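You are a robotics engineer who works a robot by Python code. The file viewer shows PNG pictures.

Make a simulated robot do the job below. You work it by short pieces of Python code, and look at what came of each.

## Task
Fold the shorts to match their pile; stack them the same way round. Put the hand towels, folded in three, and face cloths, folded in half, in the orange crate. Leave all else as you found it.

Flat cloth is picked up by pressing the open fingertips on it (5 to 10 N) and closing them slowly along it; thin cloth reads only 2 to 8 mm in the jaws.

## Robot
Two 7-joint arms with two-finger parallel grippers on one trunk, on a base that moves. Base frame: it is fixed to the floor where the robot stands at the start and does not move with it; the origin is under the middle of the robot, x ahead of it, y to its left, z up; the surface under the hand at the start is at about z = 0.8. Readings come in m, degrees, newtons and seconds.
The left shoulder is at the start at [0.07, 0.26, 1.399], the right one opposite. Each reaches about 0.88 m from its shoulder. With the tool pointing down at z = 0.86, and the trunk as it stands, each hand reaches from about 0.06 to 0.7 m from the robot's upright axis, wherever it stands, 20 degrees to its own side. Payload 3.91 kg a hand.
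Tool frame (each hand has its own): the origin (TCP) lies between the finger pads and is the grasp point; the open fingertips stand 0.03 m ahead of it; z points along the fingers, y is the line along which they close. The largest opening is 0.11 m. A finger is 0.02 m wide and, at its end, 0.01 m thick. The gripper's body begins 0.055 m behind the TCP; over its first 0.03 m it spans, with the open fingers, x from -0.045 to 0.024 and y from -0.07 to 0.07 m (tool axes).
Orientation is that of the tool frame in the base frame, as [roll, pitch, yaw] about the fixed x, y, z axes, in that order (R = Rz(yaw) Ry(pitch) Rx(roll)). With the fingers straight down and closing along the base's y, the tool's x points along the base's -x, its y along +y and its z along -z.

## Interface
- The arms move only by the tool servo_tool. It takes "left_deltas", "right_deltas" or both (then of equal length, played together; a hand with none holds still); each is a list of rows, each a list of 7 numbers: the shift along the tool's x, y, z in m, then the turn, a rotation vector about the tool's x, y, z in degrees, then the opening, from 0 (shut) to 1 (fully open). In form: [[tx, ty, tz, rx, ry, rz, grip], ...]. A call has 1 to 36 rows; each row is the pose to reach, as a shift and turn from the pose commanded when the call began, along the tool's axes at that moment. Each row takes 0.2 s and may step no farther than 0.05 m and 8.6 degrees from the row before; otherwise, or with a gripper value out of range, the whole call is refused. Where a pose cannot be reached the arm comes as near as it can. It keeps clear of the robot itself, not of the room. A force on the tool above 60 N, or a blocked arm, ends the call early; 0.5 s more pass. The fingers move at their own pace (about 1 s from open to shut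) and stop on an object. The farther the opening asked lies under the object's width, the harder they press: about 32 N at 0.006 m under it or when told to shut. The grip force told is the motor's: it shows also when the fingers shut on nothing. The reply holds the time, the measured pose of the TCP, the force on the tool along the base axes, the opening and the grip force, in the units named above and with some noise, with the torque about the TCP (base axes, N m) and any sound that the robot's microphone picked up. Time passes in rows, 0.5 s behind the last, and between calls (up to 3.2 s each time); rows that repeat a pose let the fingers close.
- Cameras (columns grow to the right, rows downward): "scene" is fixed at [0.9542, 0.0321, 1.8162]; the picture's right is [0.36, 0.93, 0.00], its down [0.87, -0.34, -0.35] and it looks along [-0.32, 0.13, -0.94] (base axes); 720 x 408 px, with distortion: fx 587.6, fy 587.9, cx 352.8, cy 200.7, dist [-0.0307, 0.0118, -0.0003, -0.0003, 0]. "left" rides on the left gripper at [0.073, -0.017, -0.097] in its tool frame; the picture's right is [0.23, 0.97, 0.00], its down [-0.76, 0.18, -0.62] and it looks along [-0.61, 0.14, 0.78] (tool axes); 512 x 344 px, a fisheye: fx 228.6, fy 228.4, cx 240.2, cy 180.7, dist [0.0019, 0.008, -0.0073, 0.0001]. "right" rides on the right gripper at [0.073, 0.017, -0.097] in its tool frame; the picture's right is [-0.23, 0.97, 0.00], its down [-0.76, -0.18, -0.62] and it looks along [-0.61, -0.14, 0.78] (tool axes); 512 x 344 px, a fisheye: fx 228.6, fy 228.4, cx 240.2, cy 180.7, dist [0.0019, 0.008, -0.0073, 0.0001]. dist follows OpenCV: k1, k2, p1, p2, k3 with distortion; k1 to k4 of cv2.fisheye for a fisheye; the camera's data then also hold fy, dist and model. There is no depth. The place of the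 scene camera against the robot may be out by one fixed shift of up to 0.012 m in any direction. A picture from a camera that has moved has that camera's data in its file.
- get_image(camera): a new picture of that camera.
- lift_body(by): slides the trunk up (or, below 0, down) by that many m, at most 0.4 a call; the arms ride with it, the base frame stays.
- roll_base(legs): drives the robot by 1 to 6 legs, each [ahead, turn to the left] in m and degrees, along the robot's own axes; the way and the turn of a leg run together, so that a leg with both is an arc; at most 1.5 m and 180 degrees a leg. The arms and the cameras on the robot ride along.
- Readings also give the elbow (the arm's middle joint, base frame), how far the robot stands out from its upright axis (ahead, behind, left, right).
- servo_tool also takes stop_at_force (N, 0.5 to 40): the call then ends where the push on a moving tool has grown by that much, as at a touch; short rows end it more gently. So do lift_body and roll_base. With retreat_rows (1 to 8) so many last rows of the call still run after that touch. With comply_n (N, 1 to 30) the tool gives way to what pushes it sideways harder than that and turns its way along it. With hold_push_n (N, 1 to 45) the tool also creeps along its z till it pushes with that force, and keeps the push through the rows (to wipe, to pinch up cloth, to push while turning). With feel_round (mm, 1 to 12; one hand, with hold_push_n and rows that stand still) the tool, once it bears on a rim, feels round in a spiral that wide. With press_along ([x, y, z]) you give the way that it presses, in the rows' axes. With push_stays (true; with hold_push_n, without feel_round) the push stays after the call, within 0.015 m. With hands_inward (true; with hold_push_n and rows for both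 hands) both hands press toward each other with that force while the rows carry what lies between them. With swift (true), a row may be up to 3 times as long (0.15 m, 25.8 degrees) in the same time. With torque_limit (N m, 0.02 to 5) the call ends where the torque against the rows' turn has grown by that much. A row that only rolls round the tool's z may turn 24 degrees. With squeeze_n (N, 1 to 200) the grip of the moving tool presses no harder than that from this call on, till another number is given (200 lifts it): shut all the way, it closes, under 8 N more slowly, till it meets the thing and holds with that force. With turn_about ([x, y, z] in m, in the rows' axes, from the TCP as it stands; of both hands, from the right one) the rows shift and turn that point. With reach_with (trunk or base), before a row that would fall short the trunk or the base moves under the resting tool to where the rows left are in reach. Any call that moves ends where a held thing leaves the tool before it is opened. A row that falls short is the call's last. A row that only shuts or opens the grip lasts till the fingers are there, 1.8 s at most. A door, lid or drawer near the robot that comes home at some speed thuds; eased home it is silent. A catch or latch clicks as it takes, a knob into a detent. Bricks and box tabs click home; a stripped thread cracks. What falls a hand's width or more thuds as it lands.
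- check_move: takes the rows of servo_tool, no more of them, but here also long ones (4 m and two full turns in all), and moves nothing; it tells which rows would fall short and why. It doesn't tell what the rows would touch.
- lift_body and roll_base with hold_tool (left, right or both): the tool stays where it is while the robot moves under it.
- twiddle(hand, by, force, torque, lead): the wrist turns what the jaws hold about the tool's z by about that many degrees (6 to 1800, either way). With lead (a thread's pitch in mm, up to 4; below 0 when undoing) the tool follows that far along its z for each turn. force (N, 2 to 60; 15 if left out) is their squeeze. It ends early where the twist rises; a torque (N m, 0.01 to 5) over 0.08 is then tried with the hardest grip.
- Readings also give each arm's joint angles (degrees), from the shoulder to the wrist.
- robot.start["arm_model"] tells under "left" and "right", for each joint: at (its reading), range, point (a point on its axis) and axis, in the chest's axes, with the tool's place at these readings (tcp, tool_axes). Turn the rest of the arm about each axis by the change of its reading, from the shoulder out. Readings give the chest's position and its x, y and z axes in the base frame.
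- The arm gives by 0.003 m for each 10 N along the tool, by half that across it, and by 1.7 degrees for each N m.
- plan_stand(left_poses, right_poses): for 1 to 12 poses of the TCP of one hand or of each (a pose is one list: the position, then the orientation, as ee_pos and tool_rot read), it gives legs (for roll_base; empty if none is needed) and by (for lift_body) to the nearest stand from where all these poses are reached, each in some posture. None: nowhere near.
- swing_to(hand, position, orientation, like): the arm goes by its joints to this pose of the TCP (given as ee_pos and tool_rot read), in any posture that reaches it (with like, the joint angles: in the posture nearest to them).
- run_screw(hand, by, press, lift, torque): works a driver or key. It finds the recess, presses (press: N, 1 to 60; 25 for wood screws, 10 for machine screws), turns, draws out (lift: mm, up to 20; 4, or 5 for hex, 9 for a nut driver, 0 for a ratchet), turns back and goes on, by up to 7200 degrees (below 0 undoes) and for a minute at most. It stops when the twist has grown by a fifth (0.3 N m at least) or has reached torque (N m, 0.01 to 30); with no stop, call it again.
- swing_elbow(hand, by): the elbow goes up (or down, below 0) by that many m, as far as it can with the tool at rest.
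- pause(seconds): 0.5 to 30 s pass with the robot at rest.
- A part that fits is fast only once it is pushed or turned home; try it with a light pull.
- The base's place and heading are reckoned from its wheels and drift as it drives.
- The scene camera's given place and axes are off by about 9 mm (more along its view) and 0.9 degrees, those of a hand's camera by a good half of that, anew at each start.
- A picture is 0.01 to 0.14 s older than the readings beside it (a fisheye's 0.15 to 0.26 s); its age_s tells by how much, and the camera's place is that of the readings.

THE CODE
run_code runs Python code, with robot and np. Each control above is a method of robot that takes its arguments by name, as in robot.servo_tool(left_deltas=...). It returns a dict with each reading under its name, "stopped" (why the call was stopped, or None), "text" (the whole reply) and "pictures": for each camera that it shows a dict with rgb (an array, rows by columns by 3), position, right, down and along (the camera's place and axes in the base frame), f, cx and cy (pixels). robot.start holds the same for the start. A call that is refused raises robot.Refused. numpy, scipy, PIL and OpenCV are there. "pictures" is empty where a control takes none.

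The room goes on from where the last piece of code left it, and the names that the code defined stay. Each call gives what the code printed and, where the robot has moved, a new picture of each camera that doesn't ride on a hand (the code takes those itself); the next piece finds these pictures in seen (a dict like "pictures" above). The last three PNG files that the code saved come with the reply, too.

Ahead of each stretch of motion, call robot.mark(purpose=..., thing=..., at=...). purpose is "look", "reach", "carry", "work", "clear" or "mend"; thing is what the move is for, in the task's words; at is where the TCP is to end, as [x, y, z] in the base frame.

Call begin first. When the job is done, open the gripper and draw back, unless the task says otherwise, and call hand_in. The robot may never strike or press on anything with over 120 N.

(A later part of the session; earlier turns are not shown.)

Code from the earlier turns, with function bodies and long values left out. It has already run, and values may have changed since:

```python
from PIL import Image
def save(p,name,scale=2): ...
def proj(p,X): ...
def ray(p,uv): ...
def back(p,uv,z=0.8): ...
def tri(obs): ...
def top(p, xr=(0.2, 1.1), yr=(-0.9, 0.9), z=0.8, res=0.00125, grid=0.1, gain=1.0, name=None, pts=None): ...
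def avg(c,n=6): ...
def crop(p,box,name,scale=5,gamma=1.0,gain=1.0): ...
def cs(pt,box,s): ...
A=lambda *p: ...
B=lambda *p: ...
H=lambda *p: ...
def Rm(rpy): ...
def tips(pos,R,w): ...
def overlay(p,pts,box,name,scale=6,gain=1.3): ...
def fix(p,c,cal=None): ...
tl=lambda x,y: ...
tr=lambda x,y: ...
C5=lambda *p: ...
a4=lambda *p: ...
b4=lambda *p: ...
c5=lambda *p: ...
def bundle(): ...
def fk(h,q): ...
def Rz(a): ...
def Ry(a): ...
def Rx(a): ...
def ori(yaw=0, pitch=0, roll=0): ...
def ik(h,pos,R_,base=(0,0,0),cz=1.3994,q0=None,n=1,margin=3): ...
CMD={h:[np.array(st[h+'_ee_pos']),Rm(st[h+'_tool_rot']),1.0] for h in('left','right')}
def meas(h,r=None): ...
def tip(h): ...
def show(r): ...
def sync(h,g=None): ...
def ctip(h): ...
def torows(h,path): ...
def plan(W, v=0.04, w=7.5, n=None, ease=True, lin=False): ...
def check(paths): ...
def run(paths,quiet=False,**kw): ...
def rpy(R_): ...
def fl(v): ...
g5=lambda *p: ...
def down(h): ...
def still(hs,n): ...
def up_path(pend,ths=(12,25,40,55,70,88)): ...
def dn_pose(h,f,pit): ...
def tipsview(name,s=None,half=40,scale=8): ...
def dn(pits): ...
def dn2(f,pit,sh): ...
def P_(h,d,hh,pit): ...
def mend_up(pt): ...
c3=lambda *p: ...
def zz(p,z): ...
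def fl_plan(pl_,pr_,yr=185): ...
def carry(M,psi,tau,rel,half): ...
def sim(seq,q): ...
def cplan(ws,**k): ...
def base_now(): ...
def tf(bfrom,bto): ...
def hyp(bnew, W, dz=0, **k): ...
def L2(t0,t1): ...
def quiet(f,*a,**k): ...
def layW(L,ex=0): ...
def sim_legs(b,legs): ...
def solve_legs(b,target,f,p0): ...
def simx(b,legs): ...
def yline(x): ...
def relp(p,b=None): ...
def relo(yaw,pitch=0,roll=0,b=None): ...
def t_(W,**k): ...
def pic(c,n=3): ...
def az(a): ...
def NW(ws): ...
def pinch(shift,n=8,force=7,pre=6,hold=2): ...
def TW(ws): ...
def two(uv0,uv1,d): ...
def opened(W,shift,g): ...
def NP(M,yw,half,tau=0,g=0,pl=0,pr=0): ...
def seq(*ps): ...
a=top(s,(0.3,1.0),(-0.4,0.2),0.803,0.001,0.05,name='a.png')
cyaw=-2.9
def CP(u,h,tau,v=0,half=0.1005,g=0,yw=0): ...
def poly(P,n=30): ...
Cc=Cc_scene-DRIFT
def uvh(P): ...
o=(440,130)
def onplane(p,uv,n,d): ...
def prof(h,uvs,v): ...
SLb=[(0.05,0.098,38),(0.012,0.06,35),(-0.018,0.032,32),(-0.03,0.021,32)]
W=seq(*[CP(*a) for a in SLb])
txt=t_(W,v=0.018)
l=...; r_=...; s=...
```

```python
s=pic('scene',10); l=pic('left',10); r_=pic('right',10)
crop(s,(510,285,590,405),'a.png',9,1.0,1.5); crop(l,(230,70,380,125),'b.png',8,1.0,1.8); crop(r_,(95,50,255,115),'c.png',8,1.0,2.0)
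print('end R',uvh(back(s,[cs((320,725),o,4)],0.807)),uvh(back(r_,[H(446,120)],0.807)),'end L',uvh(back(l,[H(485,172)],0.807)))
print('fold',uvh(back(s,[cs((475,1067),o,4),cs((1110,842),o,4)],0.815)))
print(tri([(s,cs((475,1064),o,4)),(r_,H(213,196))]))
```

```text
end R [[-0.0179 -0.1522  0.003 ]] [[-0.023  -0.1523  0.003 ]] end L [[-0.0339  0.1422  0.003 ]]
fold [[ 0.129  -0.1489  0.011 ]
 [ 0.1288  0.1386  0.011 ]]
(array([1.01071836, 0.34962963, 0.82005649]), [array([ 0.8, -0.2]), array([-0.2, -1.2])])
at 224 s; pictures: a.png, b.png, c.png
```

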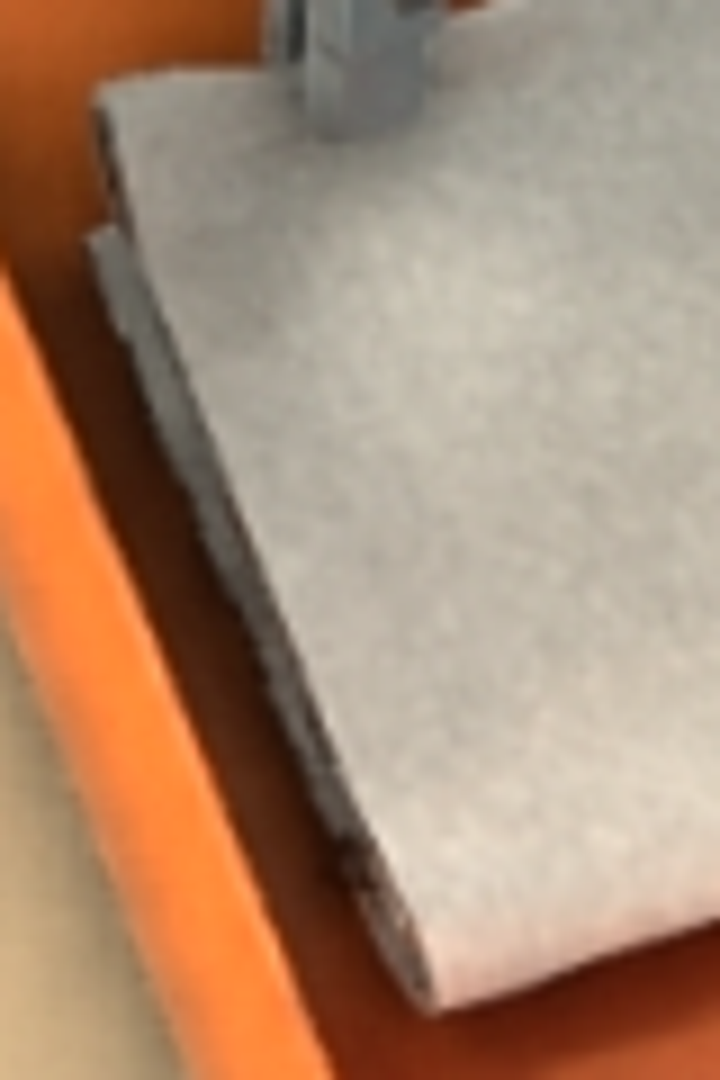

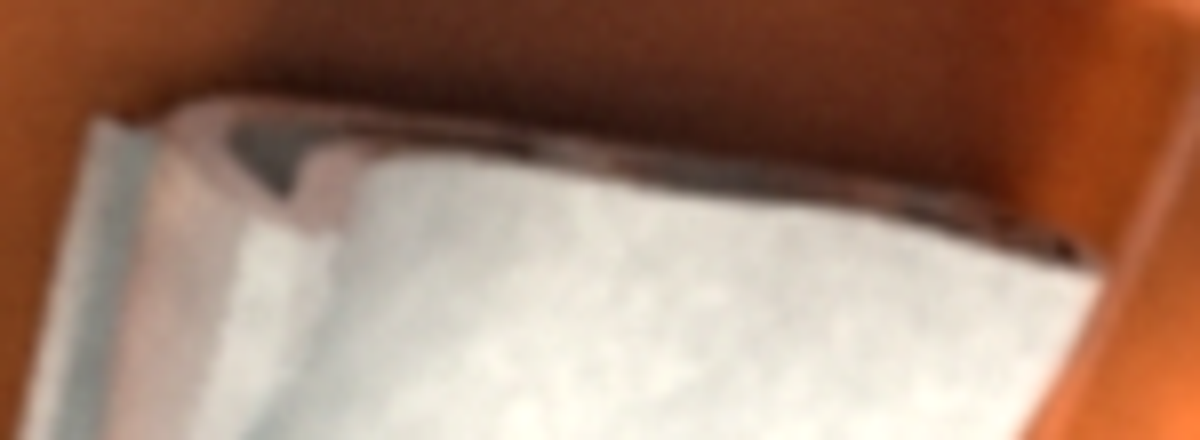

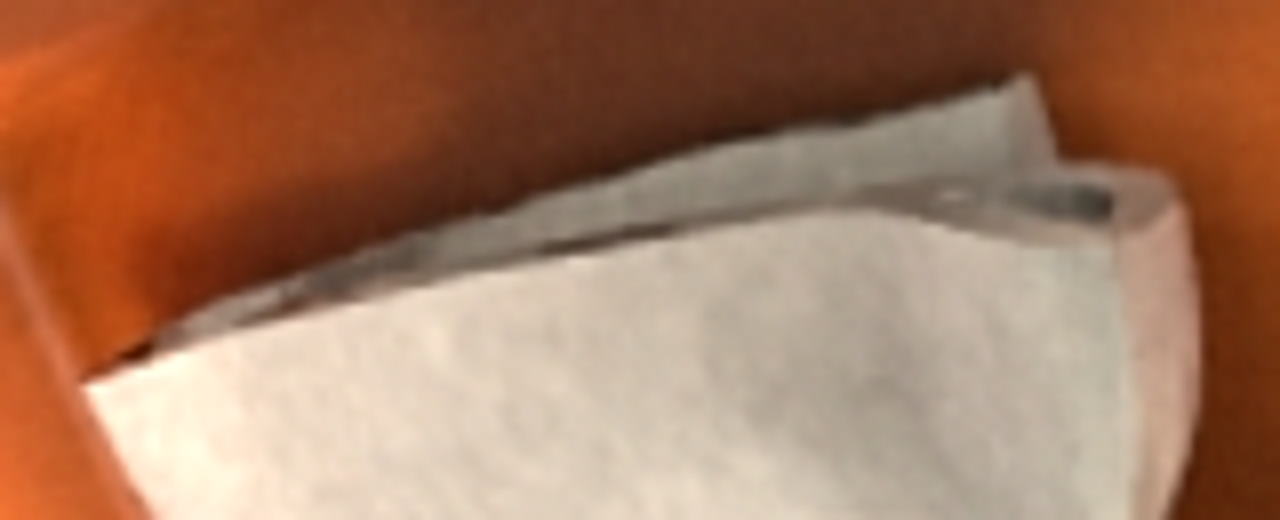

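```python
robot.mark(purpose='clear',thing='hand towel',at=fl(Cc+[0.01,0,0.085]))
g=0.018/0.11
A=CP(-0.032,0.022,32,g=g)
pa=plan(seq(A),n=3,ease=False); pa={h:pa[h]+[pa[h][-1]] for h in pa}
r=run(pa,quiet=True)
W=seq(CP(-0.052,0.040,31,g=g),CP(-0.04,0.062,27,g=g,half=0.095),CP(0.02,0.06,22,g=g,half=0.095))
txt=t_(W,v=0.02); print(txt)
r=run(plan(W,v=0.02))
s=pic('scene'); crop(s,(440,130,720,408),'a.png',4,1.0,1.0)
l=pic('left',4); r_=pic('right',4)
save(l,'b.png',2); save(r_,'c.png',2)
```

```text
every row is in reach
t=227.3 stopped: None base [0.2706, 0.4267, -1.9] chest z 1.3993
  left tip [0.9148 0.5978 0.8647] rot [158.1, -0.2, 86.9] F [-0.1, -0.5, 0.0] w 0.0181 gf 0.2 q [29.6, 9.4, -22.2, 70.0, -36.6, -70.0, -35.1] el [0.563, 0.731, 1.087]
  right tip [0.9048 0.4076 0.8647] rot [-157.9, 0.2, -92.9] F [-0.7, -0.6, 0.0] w 0.0185 gf 0.0 q [68.8, -8.7, -112.5, 45.1, -49.6, -20.8, 56.0] el [0.677, 0.242, 1.254]
  > left joints allow a turn about the tool's z of: [240.0, -150.0]
  > right joints allow a turn about the tool's z of: [230.0, -250.0]
at 227 s; pictures: scene, a.png, b.png, c.png
```

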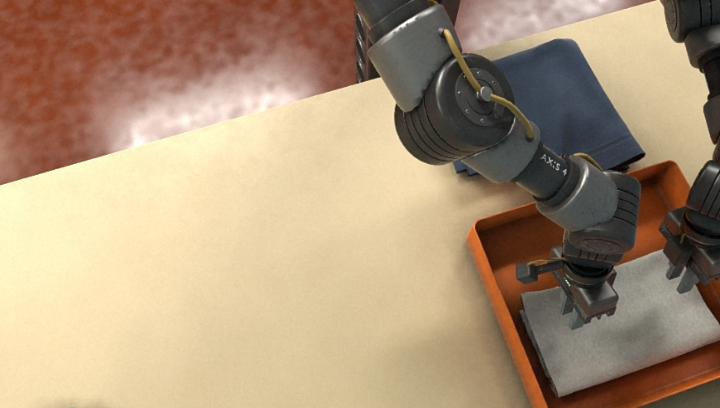

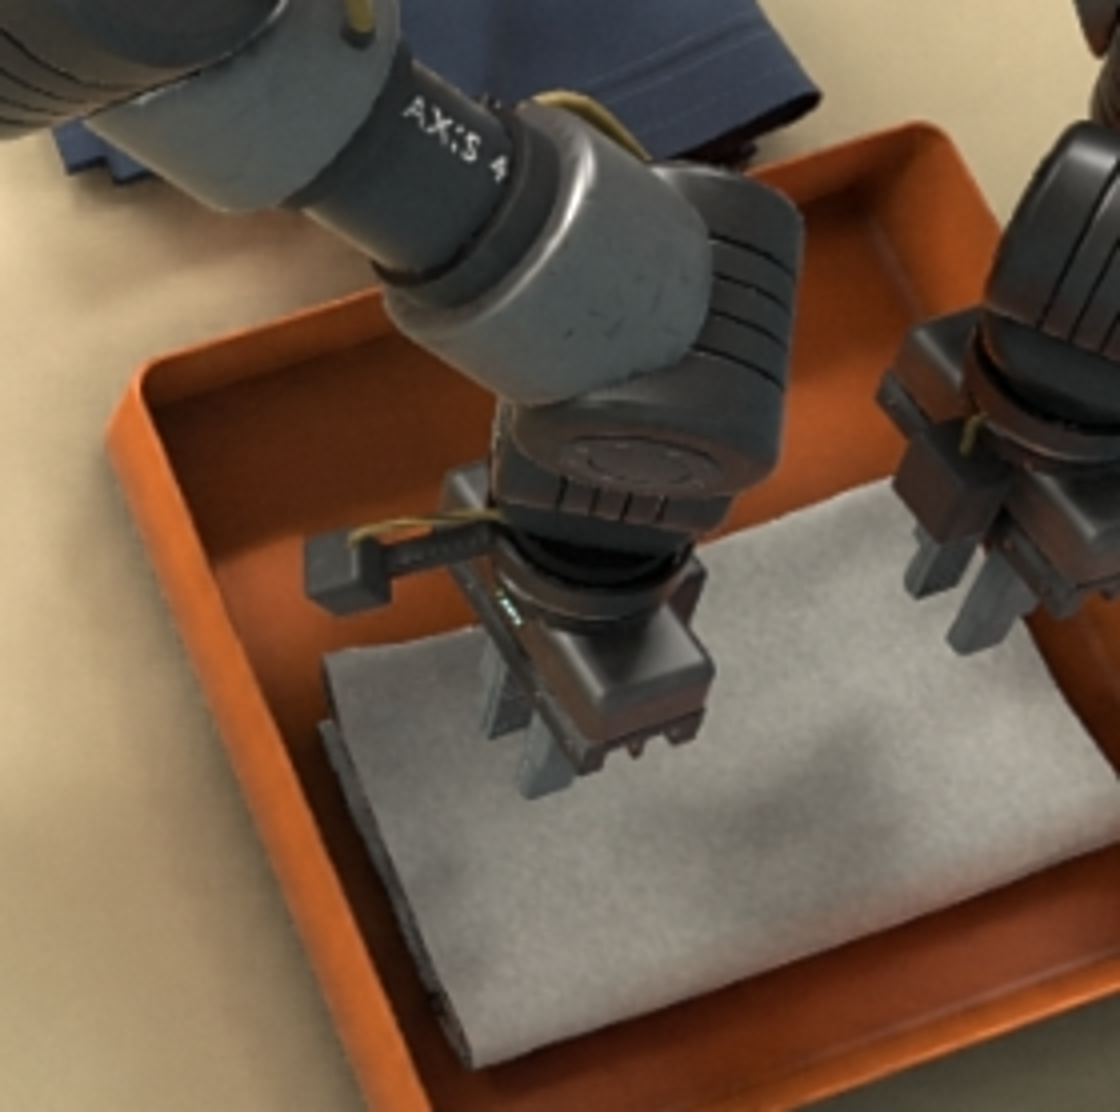

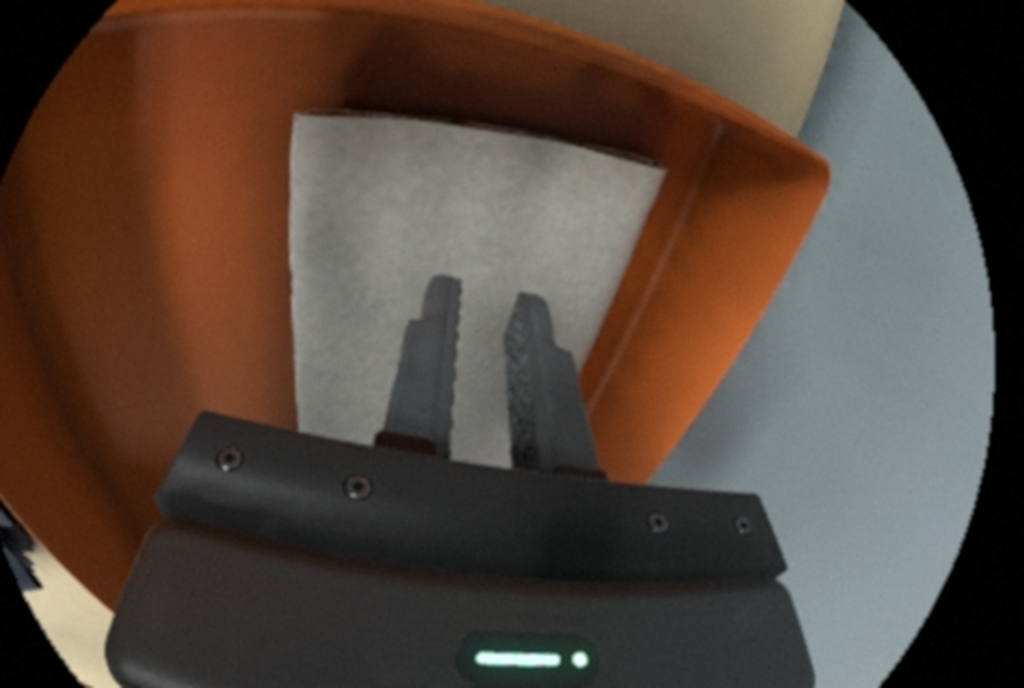

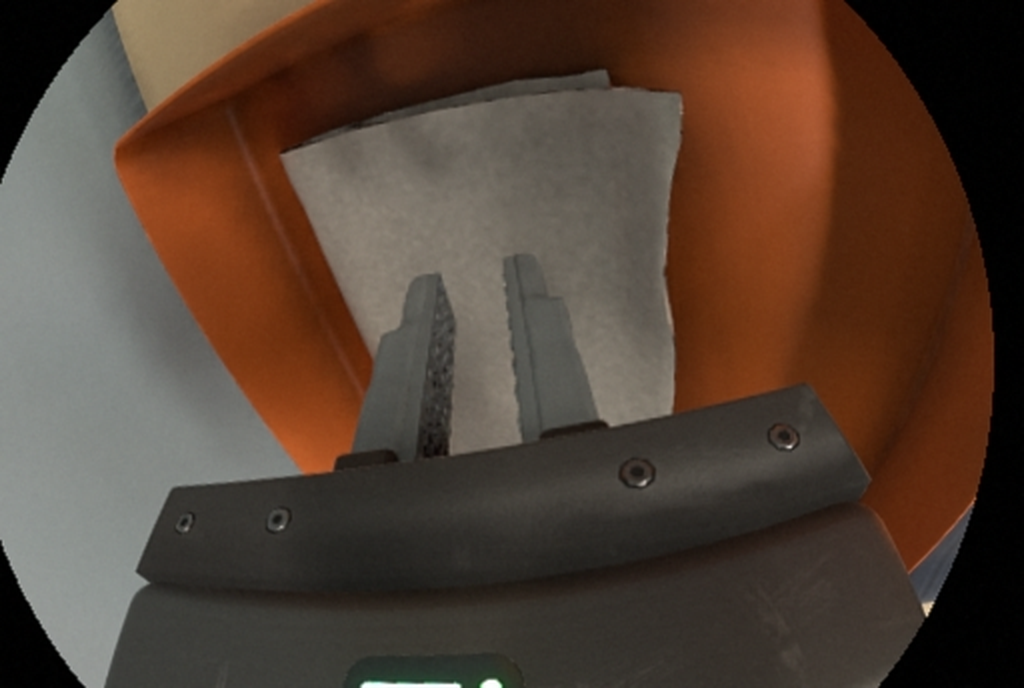

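```python
print('ridge',uvh(back(r_,[H(682,95),H(672,400)],0.812)),uvh(back(l,[H(294,115)],0.812)),'fold',uvh(back(r_,[H(281,154)],0.818)),uvh(back(l,[H(666,170)],0.818)))
W=seq(CP(0.03,0.019,22,g=g,half=0.095)); W2=seq(CP(0.03,0.019,22,g=g,half=0.095),CP(0.066,0.015,22,g=g,half=0.095))
txt=t_(W2,v=0.02); print(txt)
if txt.startswith('every'):
    robot.mark(purpose='carry',thing='hand towel',at=fl(Cc+[0.055,0,0.045]))
    r=run(plan(W,v=0.016,ease=False))
    d=Rz(cyaw)@[0.034,0,0]
    pa={h:[(ctip(h),CMD[h][1],g)]*3+[(ctip(h)+d*k/6,CMD[h][1],g) for k in range(1,7)] for h in('left','right')}
    r=run(pa,hold_push_n=2.5,press_along=down('left'))
    s=pic('scene'); crop(s,(440,130,720,408),'a.png',4,1.0,1.0)
    l=pic('left',2); r_=pic('right',2)
    save(l,'b.png',2); save(r_,'c.png',2)
```

```text
ridge [[-0.0454 -0.142   0.008 ]
 [-0.0395 -0.0019  0.008 ]] [[-0.0464  0.1437  0.008 ]] fold [[ 0.1284 -0.1485  0.014 ]] [[0.1199 0.1462 0.014 ]]
right hand would fall short: row 6 (row 6: the arm is stretched; short by 0.01 m and 0.0 degrees; the last pose is in reach with the tr
at 227 s; pictures: scene
```

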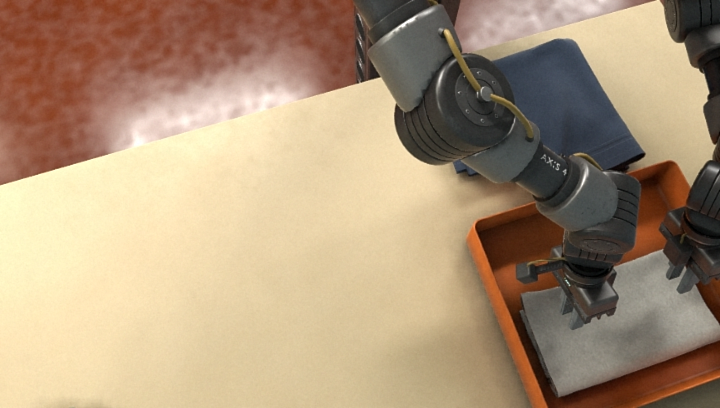

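```python
W=seq(CP(0.027,0.021,29,g=g,half=0.095)); W2=seq(CP(0.027,0.021,29,g=g,half=0.095),CP(0.063,0.017,29,g=g,half=0.095))
txt=t_(W2,v=0.02); print(txt)
if txt.startswith('every'):
    robot.mark(purpose='carry',thing='hand towel',at=fl(Cc+[0.05,0,0.045]))
    r=run(plan(W,v=0.016,ease=False))
    d=Rz(cyaw)@[1,0,0]; dd={'left':0.038,'right':0.034}
    pa={h:[(ctip(h),CMD[h][1],g)]*3+[(ctip(h)+d*dd[h]*k/6,CMD[h][1],g) for k in range(1,7)] for h in('left','right')}
    r=run(pa,hold_push_n=2.5,press_along=down('left'))
    s=pic('scene'); crop(s,(440,130,720,408),'a.png',4,1.0,1.0)
    l=pic('left',2); r_=pic('right',2)
    save(l,'b.png',2); save(r_,'c.png',2)
```

```text
every row is in reach
t=228.4 stopped: None base [0.2706, 0.4267, -1.9] chest z 1.3994
  left tip [0.9215 0.5974 0.8257] rot [151.1, -0.2, 87.0] F [-0.5, -0.4, 1.3] w 0.0181 gf 0.1 q [28.8, 13.4, -36.1, 66.7, -20.5, -56.7, -36.8] el [0.555, 0.751, 1.085]
  right tip [0.9116 0.4074 0.8255] rot [-150.8, -0.1, -92.9] F [-0.8, -0.4, 0.9] w 0.0184 gf 0.0 q [63.1, -10.5, -117.0, 39.7, -39.3, -25.8, 52.8] el [0.658, 0.253, 1.221]
  > left joints allow a turn about the tool's z of: [240.0, -110.0]
  > right joints allow a turn about the tool's z of: [230.0, -250.0]
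t=230.7 stopped: None base [0.2706, 0.4267, -1.9] chest z 1.3993
  left tip [0.9589 0.5959 0.8243] rot [151.2, -0.2, 86.9] F [-0.8, -0.2, 1.9] w 0.018 gf 0.0 q [34.9, 10.4, -36.4, 54.8, -20.0, -51.6, -39.1] el [0.588, 0.73, 1.106]
  right tip [0.9407 0.406  0.8285] rot [-150.9, -0.1, -92.9] F [-0.8, -0.3, -0.2] w 0.0185 gf 0.0 q [61.1, -16.0, -116.9, 22.6, -37.5, -16.9, 45.2] el [0.643, 0.288, 1.215]
  > left joints allow a turn about the tool's z of: [230.0, -130.0]
  > right joints allow a turn about the tool's z of: [220.0, -240.0]
at 231 s; pictures: scene, a.png, b.png, c.png
```

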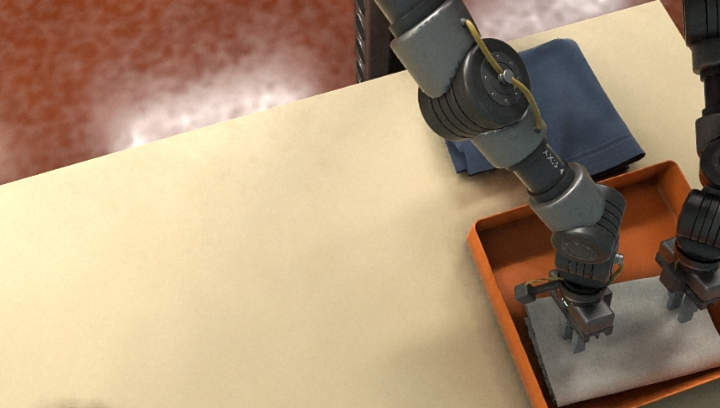

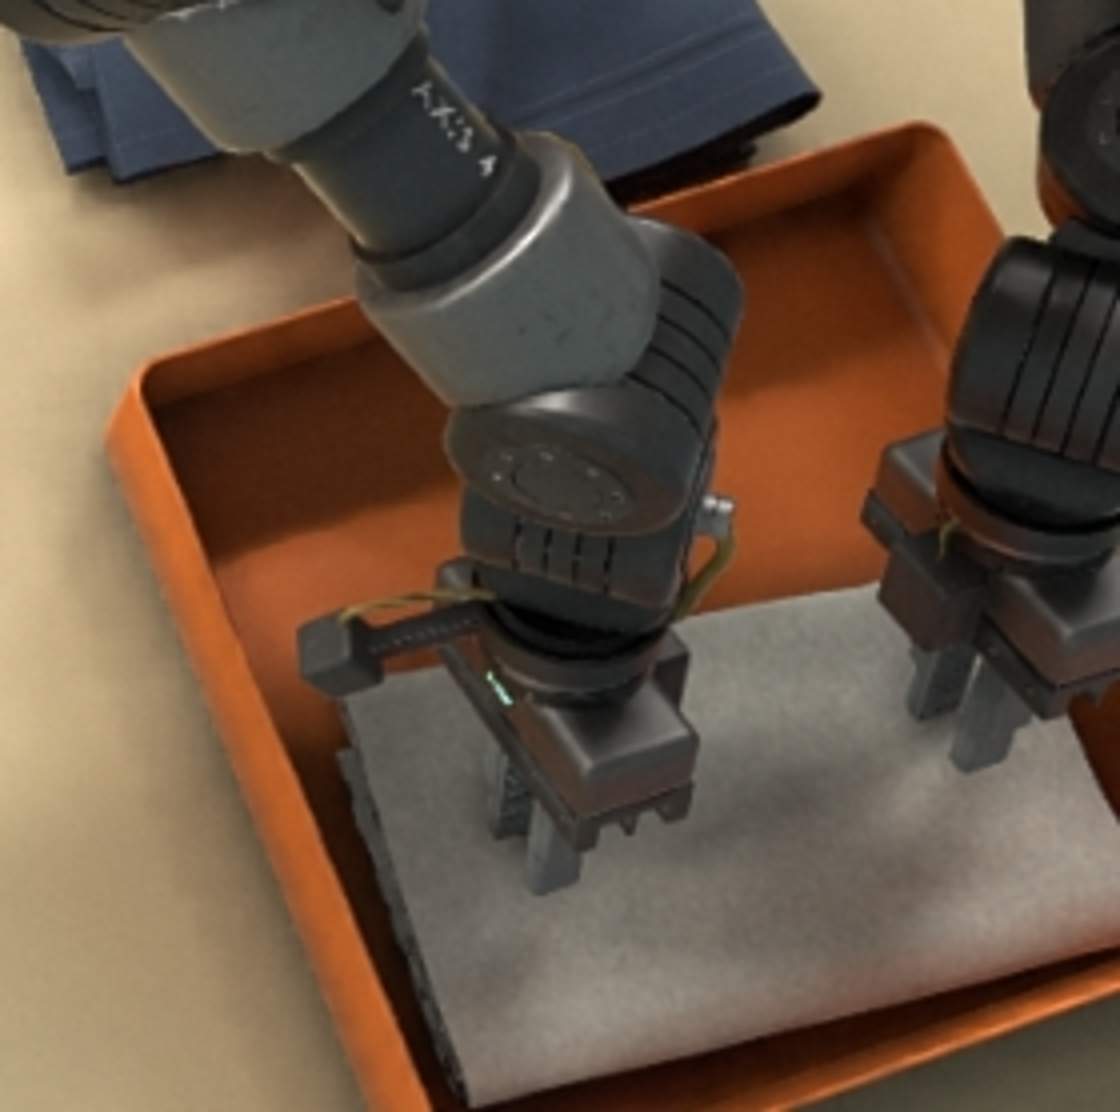

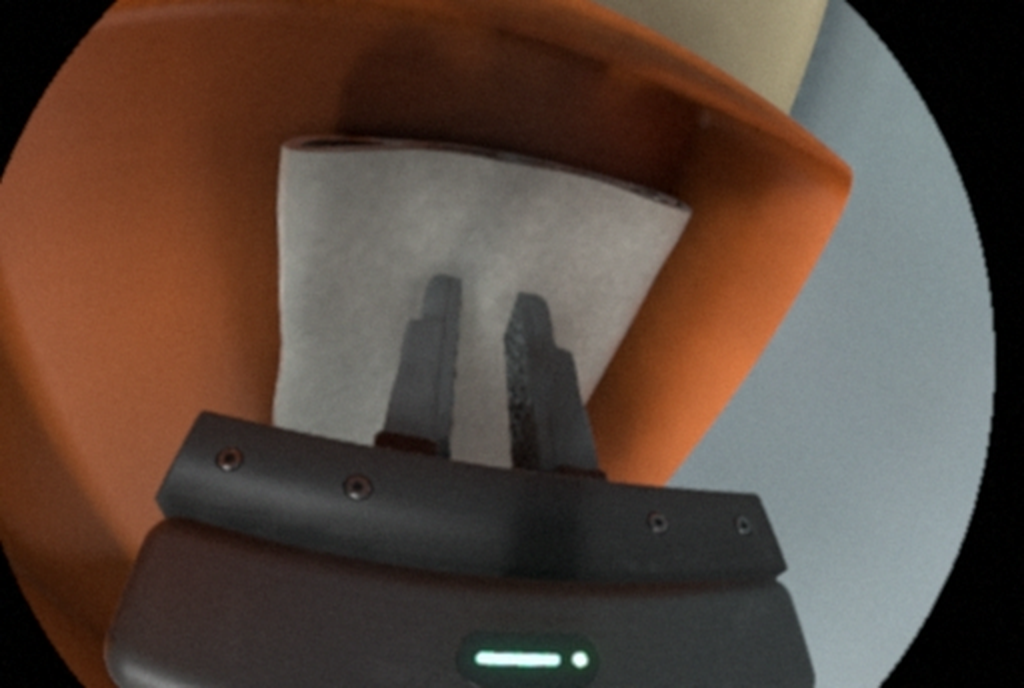

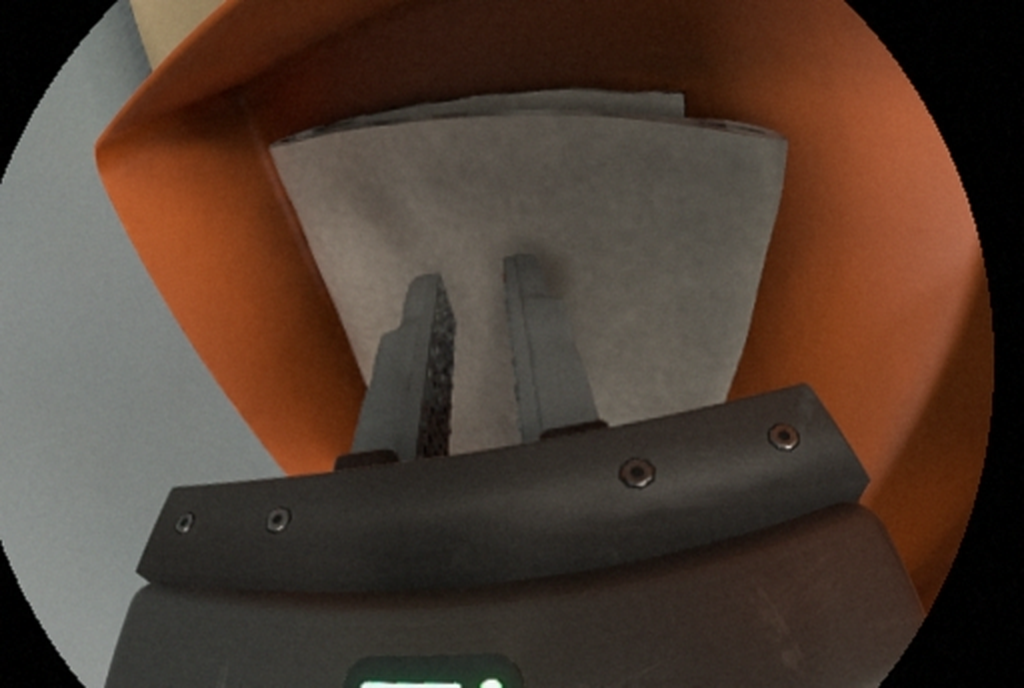

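```python
print('ridge',uvh(back(r_,[H(787,142),H(728,400)],0.812)),uvh(back(l,[H(282,148)],0.812)),'fold',uvh(back(r_,[H(271,148)],0.818)),uvh(back(l,[H(691,212)],0.818)), 'end',uvh(back(r_,[H(683,94)],0.807)))
Wr={'right':[CP(0.04,0.031,31,g=g,half=0.10)['right'],CP(0.022,0.029,33,g=g,half=0.105)['right'],CP(0.021,0.0205,33,g=g,half=0.105)['right']]}
Wr2={'right':Wr['right']+[CP(0.044,0.019,33,g=g,half=0.105)['right']]}
print(t_(Wr2,v=0.02))
```

```text
ridge [[-0.0333 -0.1377  0.008 ]
 [-0.0237 -0.0507  0.008 ]] [[-0.0045  0.1438  0.008 ]] fold [[ 0.1421 -0.155   0.014 ]] [[0.161 0.136 0.014]] end [[-0.0076 -0.1478  0.003 ]]
every row is in reach
at 231 s; pictures: scene
```

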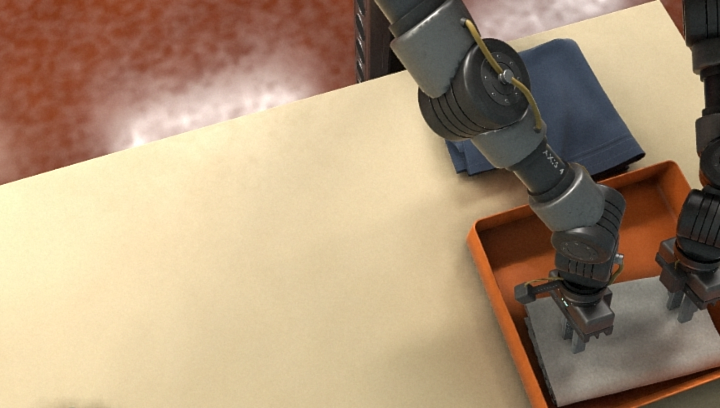

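```python
robot.mark(purpose='mend',thing='hand towel',at=fl(Cc+[0.02,-0.105,0.045]))
r=run(plan(Wr,v=0.016,ease=False),quiet=True)
h='right'; pa={h:[(ctip(h),CMD[h][1],g)]*2+[(ctip(h)+d*0.019*k/4,CMD[h][1],g) for k in range(1,5)]}
r=run(pa,hold_push_n=2.5,press_along=down('right'))
s=pic('scene'); crop(s,(440,130,720,408),'a.png',4,1.0,1.0)
l=pic('left',2); r_=pic('right',2)
save(l,'b.png',2); save(r_,'c.png',2)
```

```text
t=233.6 stopped: None base [0.2706, 0.4267, -1.9] chest z 1.3993
  left tip [0.9589 0.5959 0.8245] rot [151.1, -0.2, 86.9] F [0.2, -0.4, 1.6] w 0.0179 gf 0.0 q [34.9, 10.4, -36.5, 54.8, -19.9, -51.6, -39.2] el [0.588, 0.73, 1.106]
  right tip [0.9241 0.3982 0.8243] rot [-147.1, 0.2, -92.9] F [-1.7, -0.6, 2.8] w 0.0183 gf 0.1 q [62.4, -9.0, -117.7, 40.5, -35.0, -28.6, 51.2] el [0.657, 0.243, 1.216]
  > right joints allow a turn about the tool's z of: [220.0, -250.0]
at 234 s; pictures: scene, a.png, b.png, c.png
```

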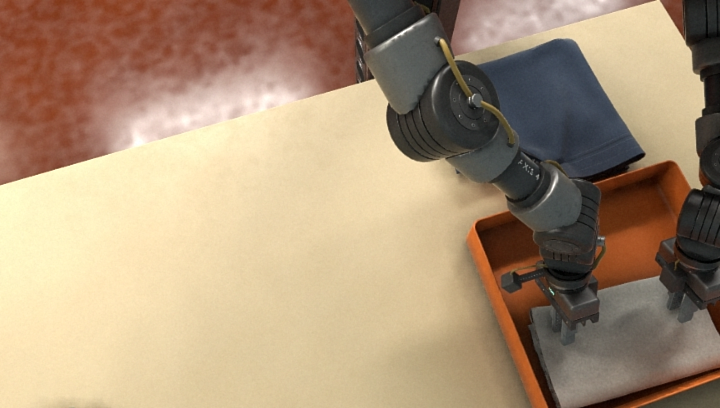

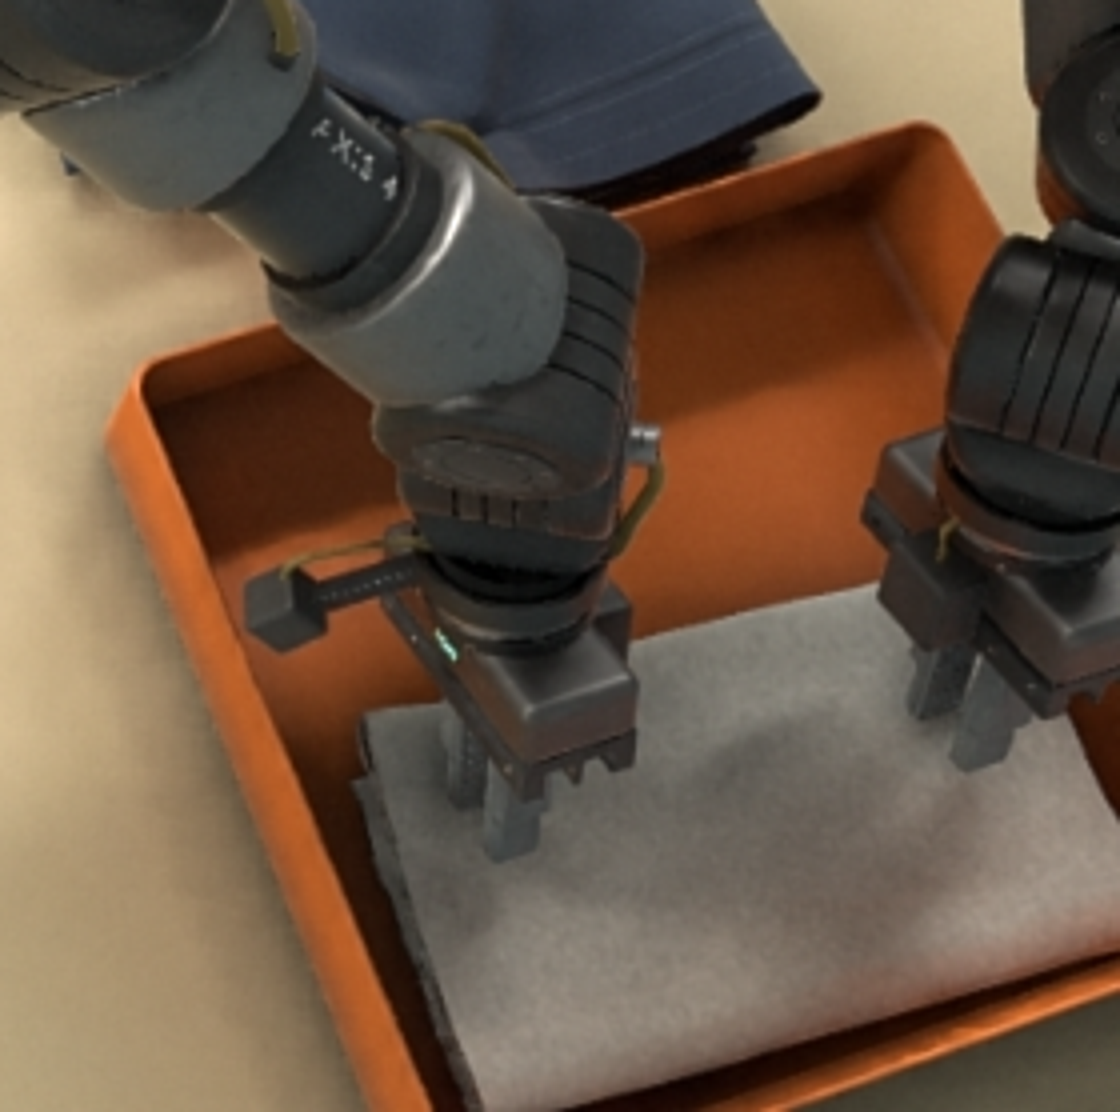

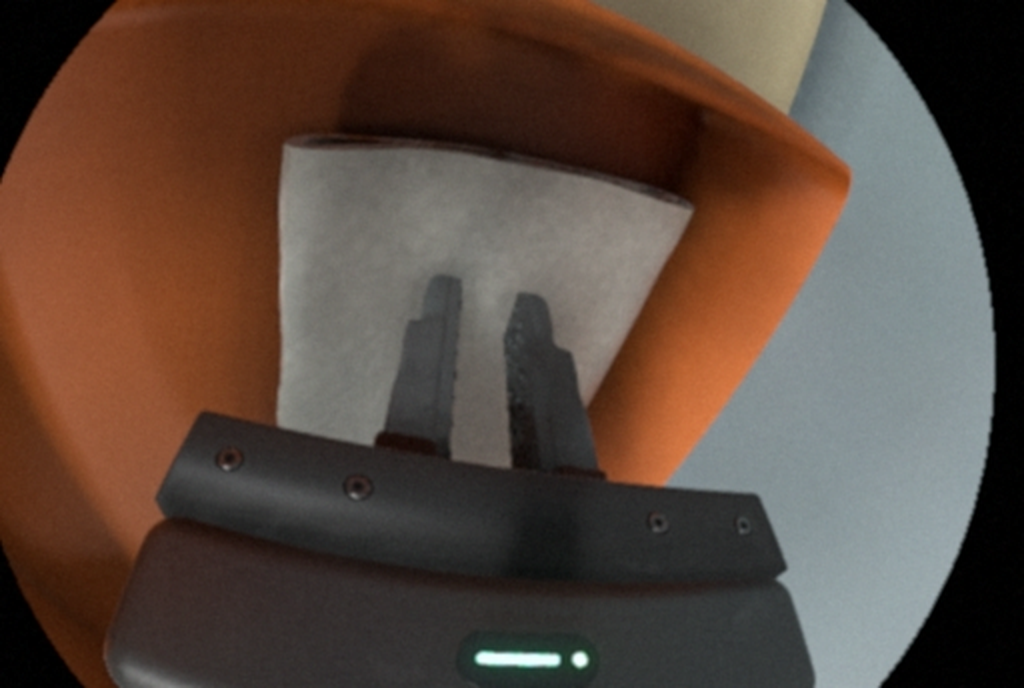

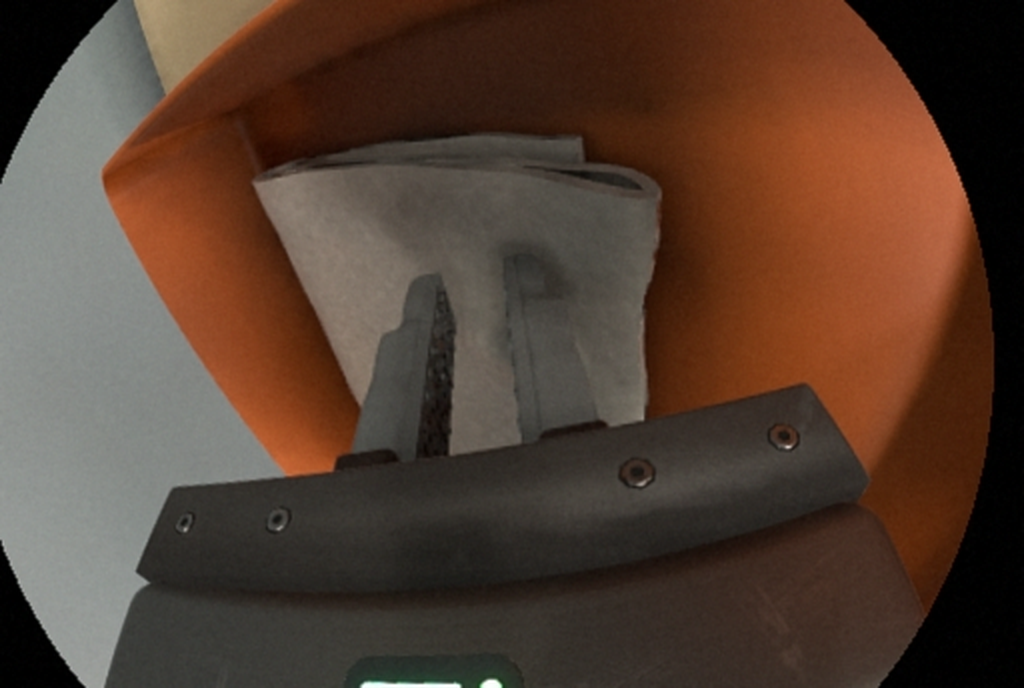

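```python
b=base_now()
def RP(x,y,z,half,tau,g,b=None):
    b=base_now() if b is None else b
    return NP(relp([x,y,z],b),b[2],half,tau,g)
g=0.04/0.11
up={h:(ctip(h)+[-0.004,0,0.035],CMD[h][1],CMD[h][2]) for h in('left','right')}
W=seq(up,RP(0.56,0.0,0.99,0.13,15,g))
txt=t_(W); print(txt)
legs=solve_legs(b,np.array([0.25,-0.43,0]),lambda p:[[p[0],0],[0.08,-75],[p[1],0],[0.22,p[2]]],[-0.3,0.6,77])
if txt.startswith('every'):
    robot.mark(purpose='clear',thing='hand towel',at=fl(W['left'][-1][0]+[0,0,0.03]))
    r=run(plan(W),quiet=True)
    robot.mark(purpose='reach',thing='face cloth (teal)',at=[0.80,-0.48,0.84])
    r=robot.roll_base(legs=legs); show(r); sync('left'); sync('right')
    s=pic('scene'); save(s,'a.png',2)
    l=pic('left',4); r_=pic('right',4)
    save(l,'b.png',2); save(r_,'c.png',2)
```

```text
every row is in reach
[[-0.3999, 0.0], [0.08, -75.0], [0.7146, 0.0], [0.22, 76.9]] [(np.float64(-0.129), np.float64(0.44), np.float64(-1.9)), (np.float64(-0.072), np.float64(0.393), np.float64(-76.9)), (np.float64(0.09), np.float64(-0.303), np.float64(-76.9)), (np.float64(0.25), np.float64(-0.43), np.float64(0.0))]
t=249.1 stopped: None base [0.2495, -0.4305, -1.9] chest z 1.4004
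  left tip [ 0.8091 -0.3249  0.9895] rot [164.7, 0.2, 88.6] F [0.0, 0.0, 0.1] w 0.0401 gf 0.0 q [21.8, -5.9, -13.7, 99.9, -13.3, -108.1, -62.5] el [0.492, -0.226, 1.063]
  right tip [ 0.8018 -0.5843  0.99  ] rot [-164.9, 0.0, -91.7] F [-0.5, -0.2, -0.1] w 0.0405 gf 0.1 q [81.5, 18.9, -101.9, 94.1, -71.6, -23.6, 73.5] el [0.668, -0.8, 1.34]
at 249 s; pictures: scene, a.png, b.png, c.png
```

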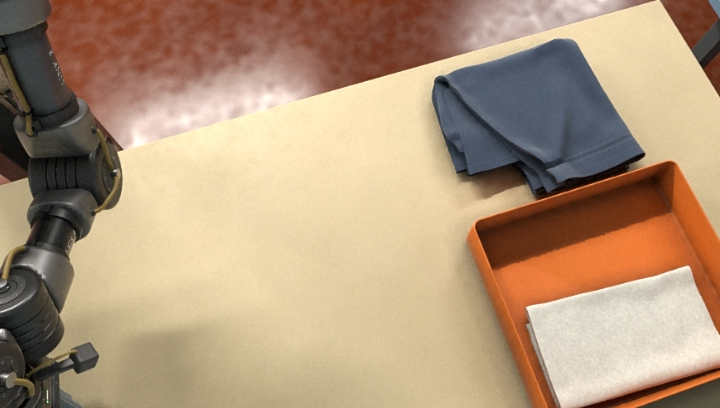

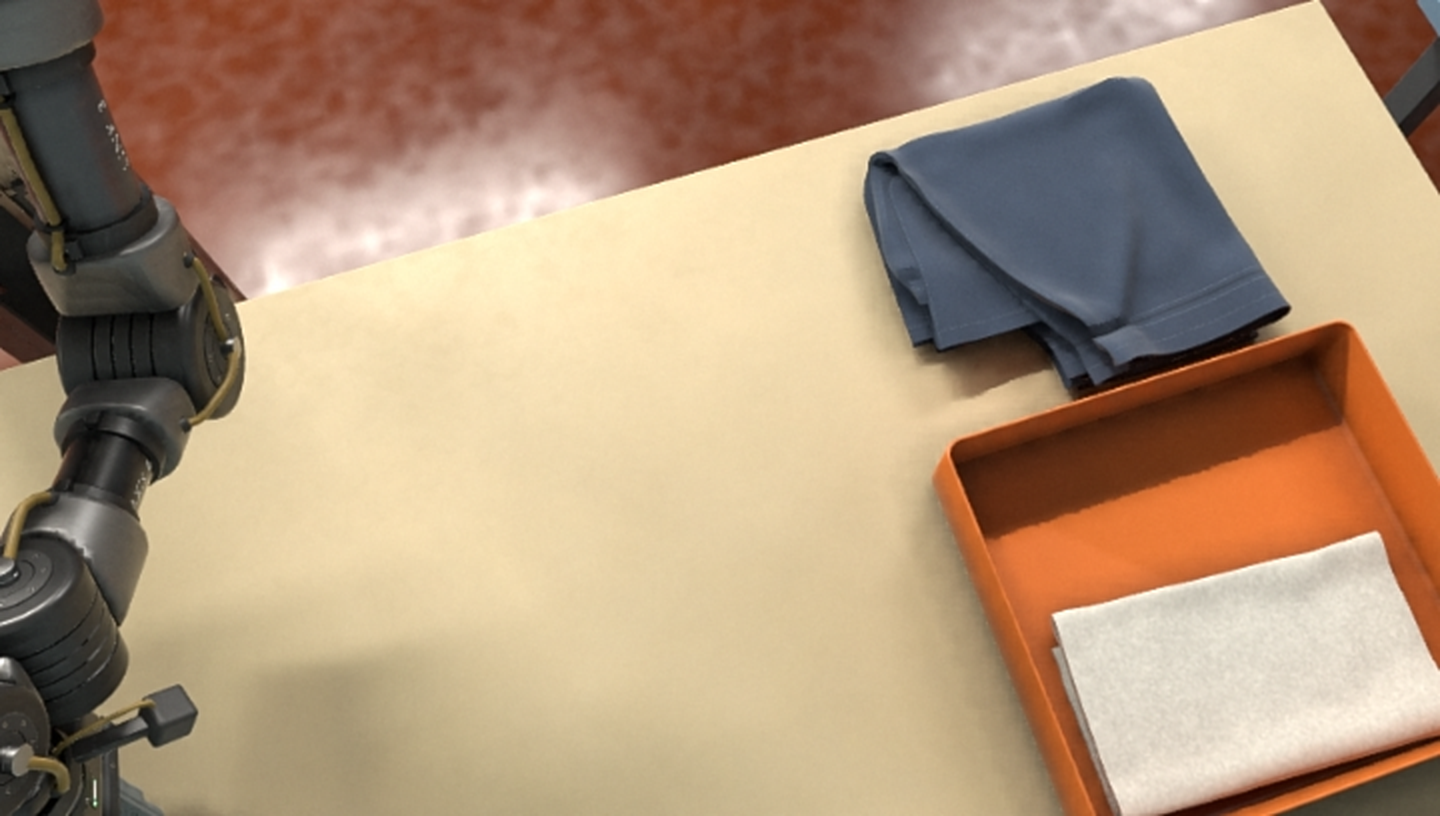

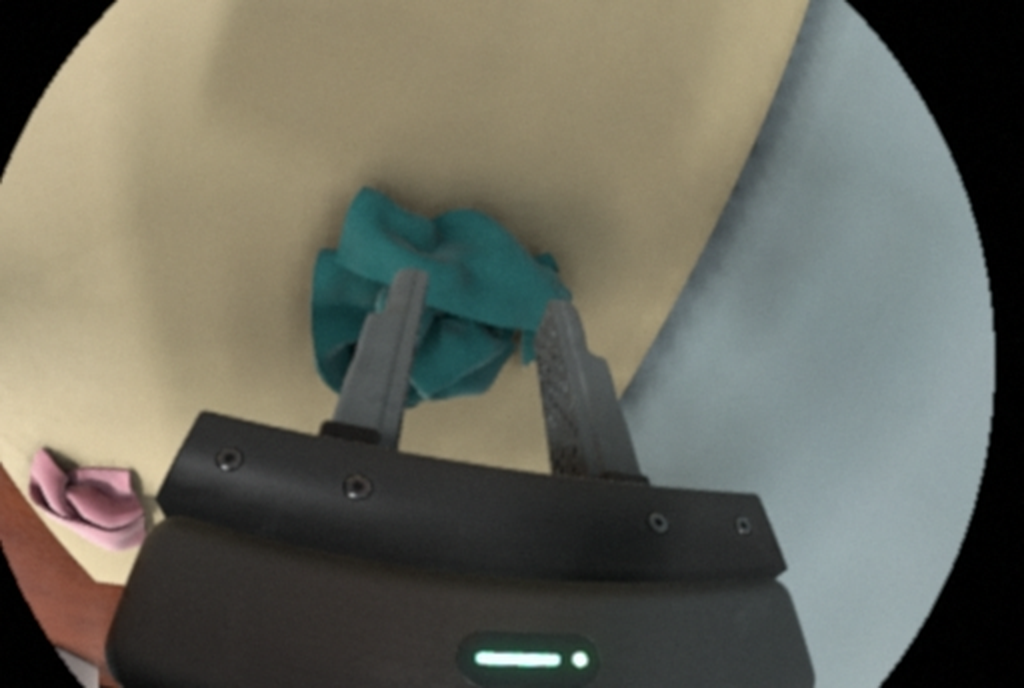

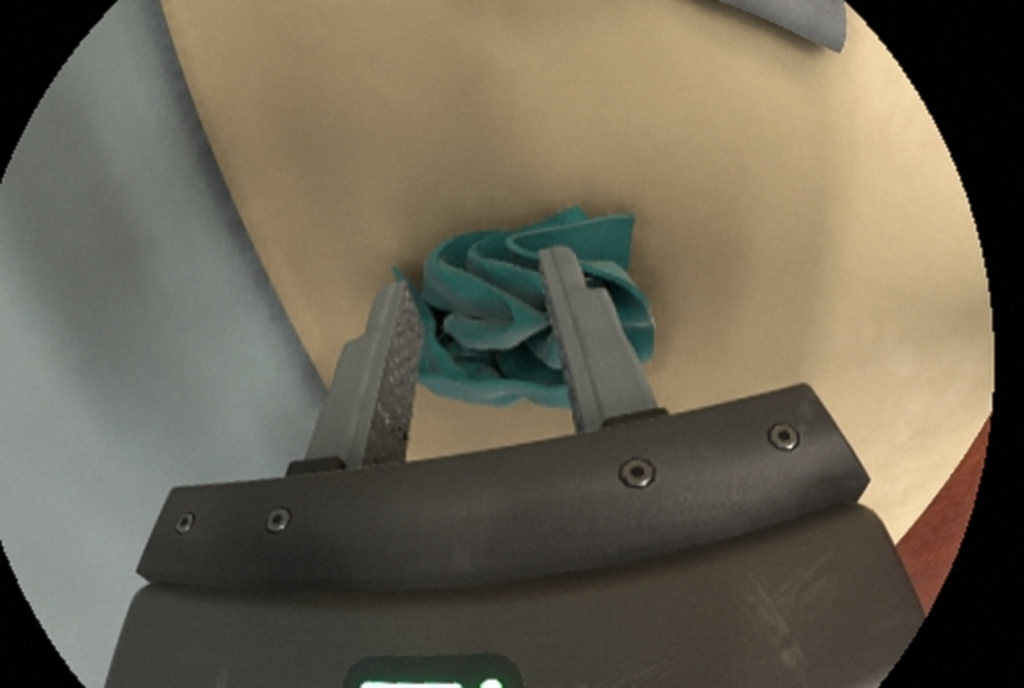

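```python
l=pic('left',12); r_=pic('right',12); L0,R0_=l,r_
crop(l,(145,80,300,215),'a.png',7,0.8,1.4); crop(r_,(185,90,340,215),'b.png',7,0.8,1.4)
b=top(l,(0.3,1.1),(-1.0,-0.2),0.805,0.0012,0.05); c=top(r_,(0.3,1.1),(-1.0,-0.2),0.805,0.0012,0.05)
Image.fromarray(np.hstack([c,b])).save('c.png')
```

```text
at 249 s; pictures: a.png, b.png, c.png
```

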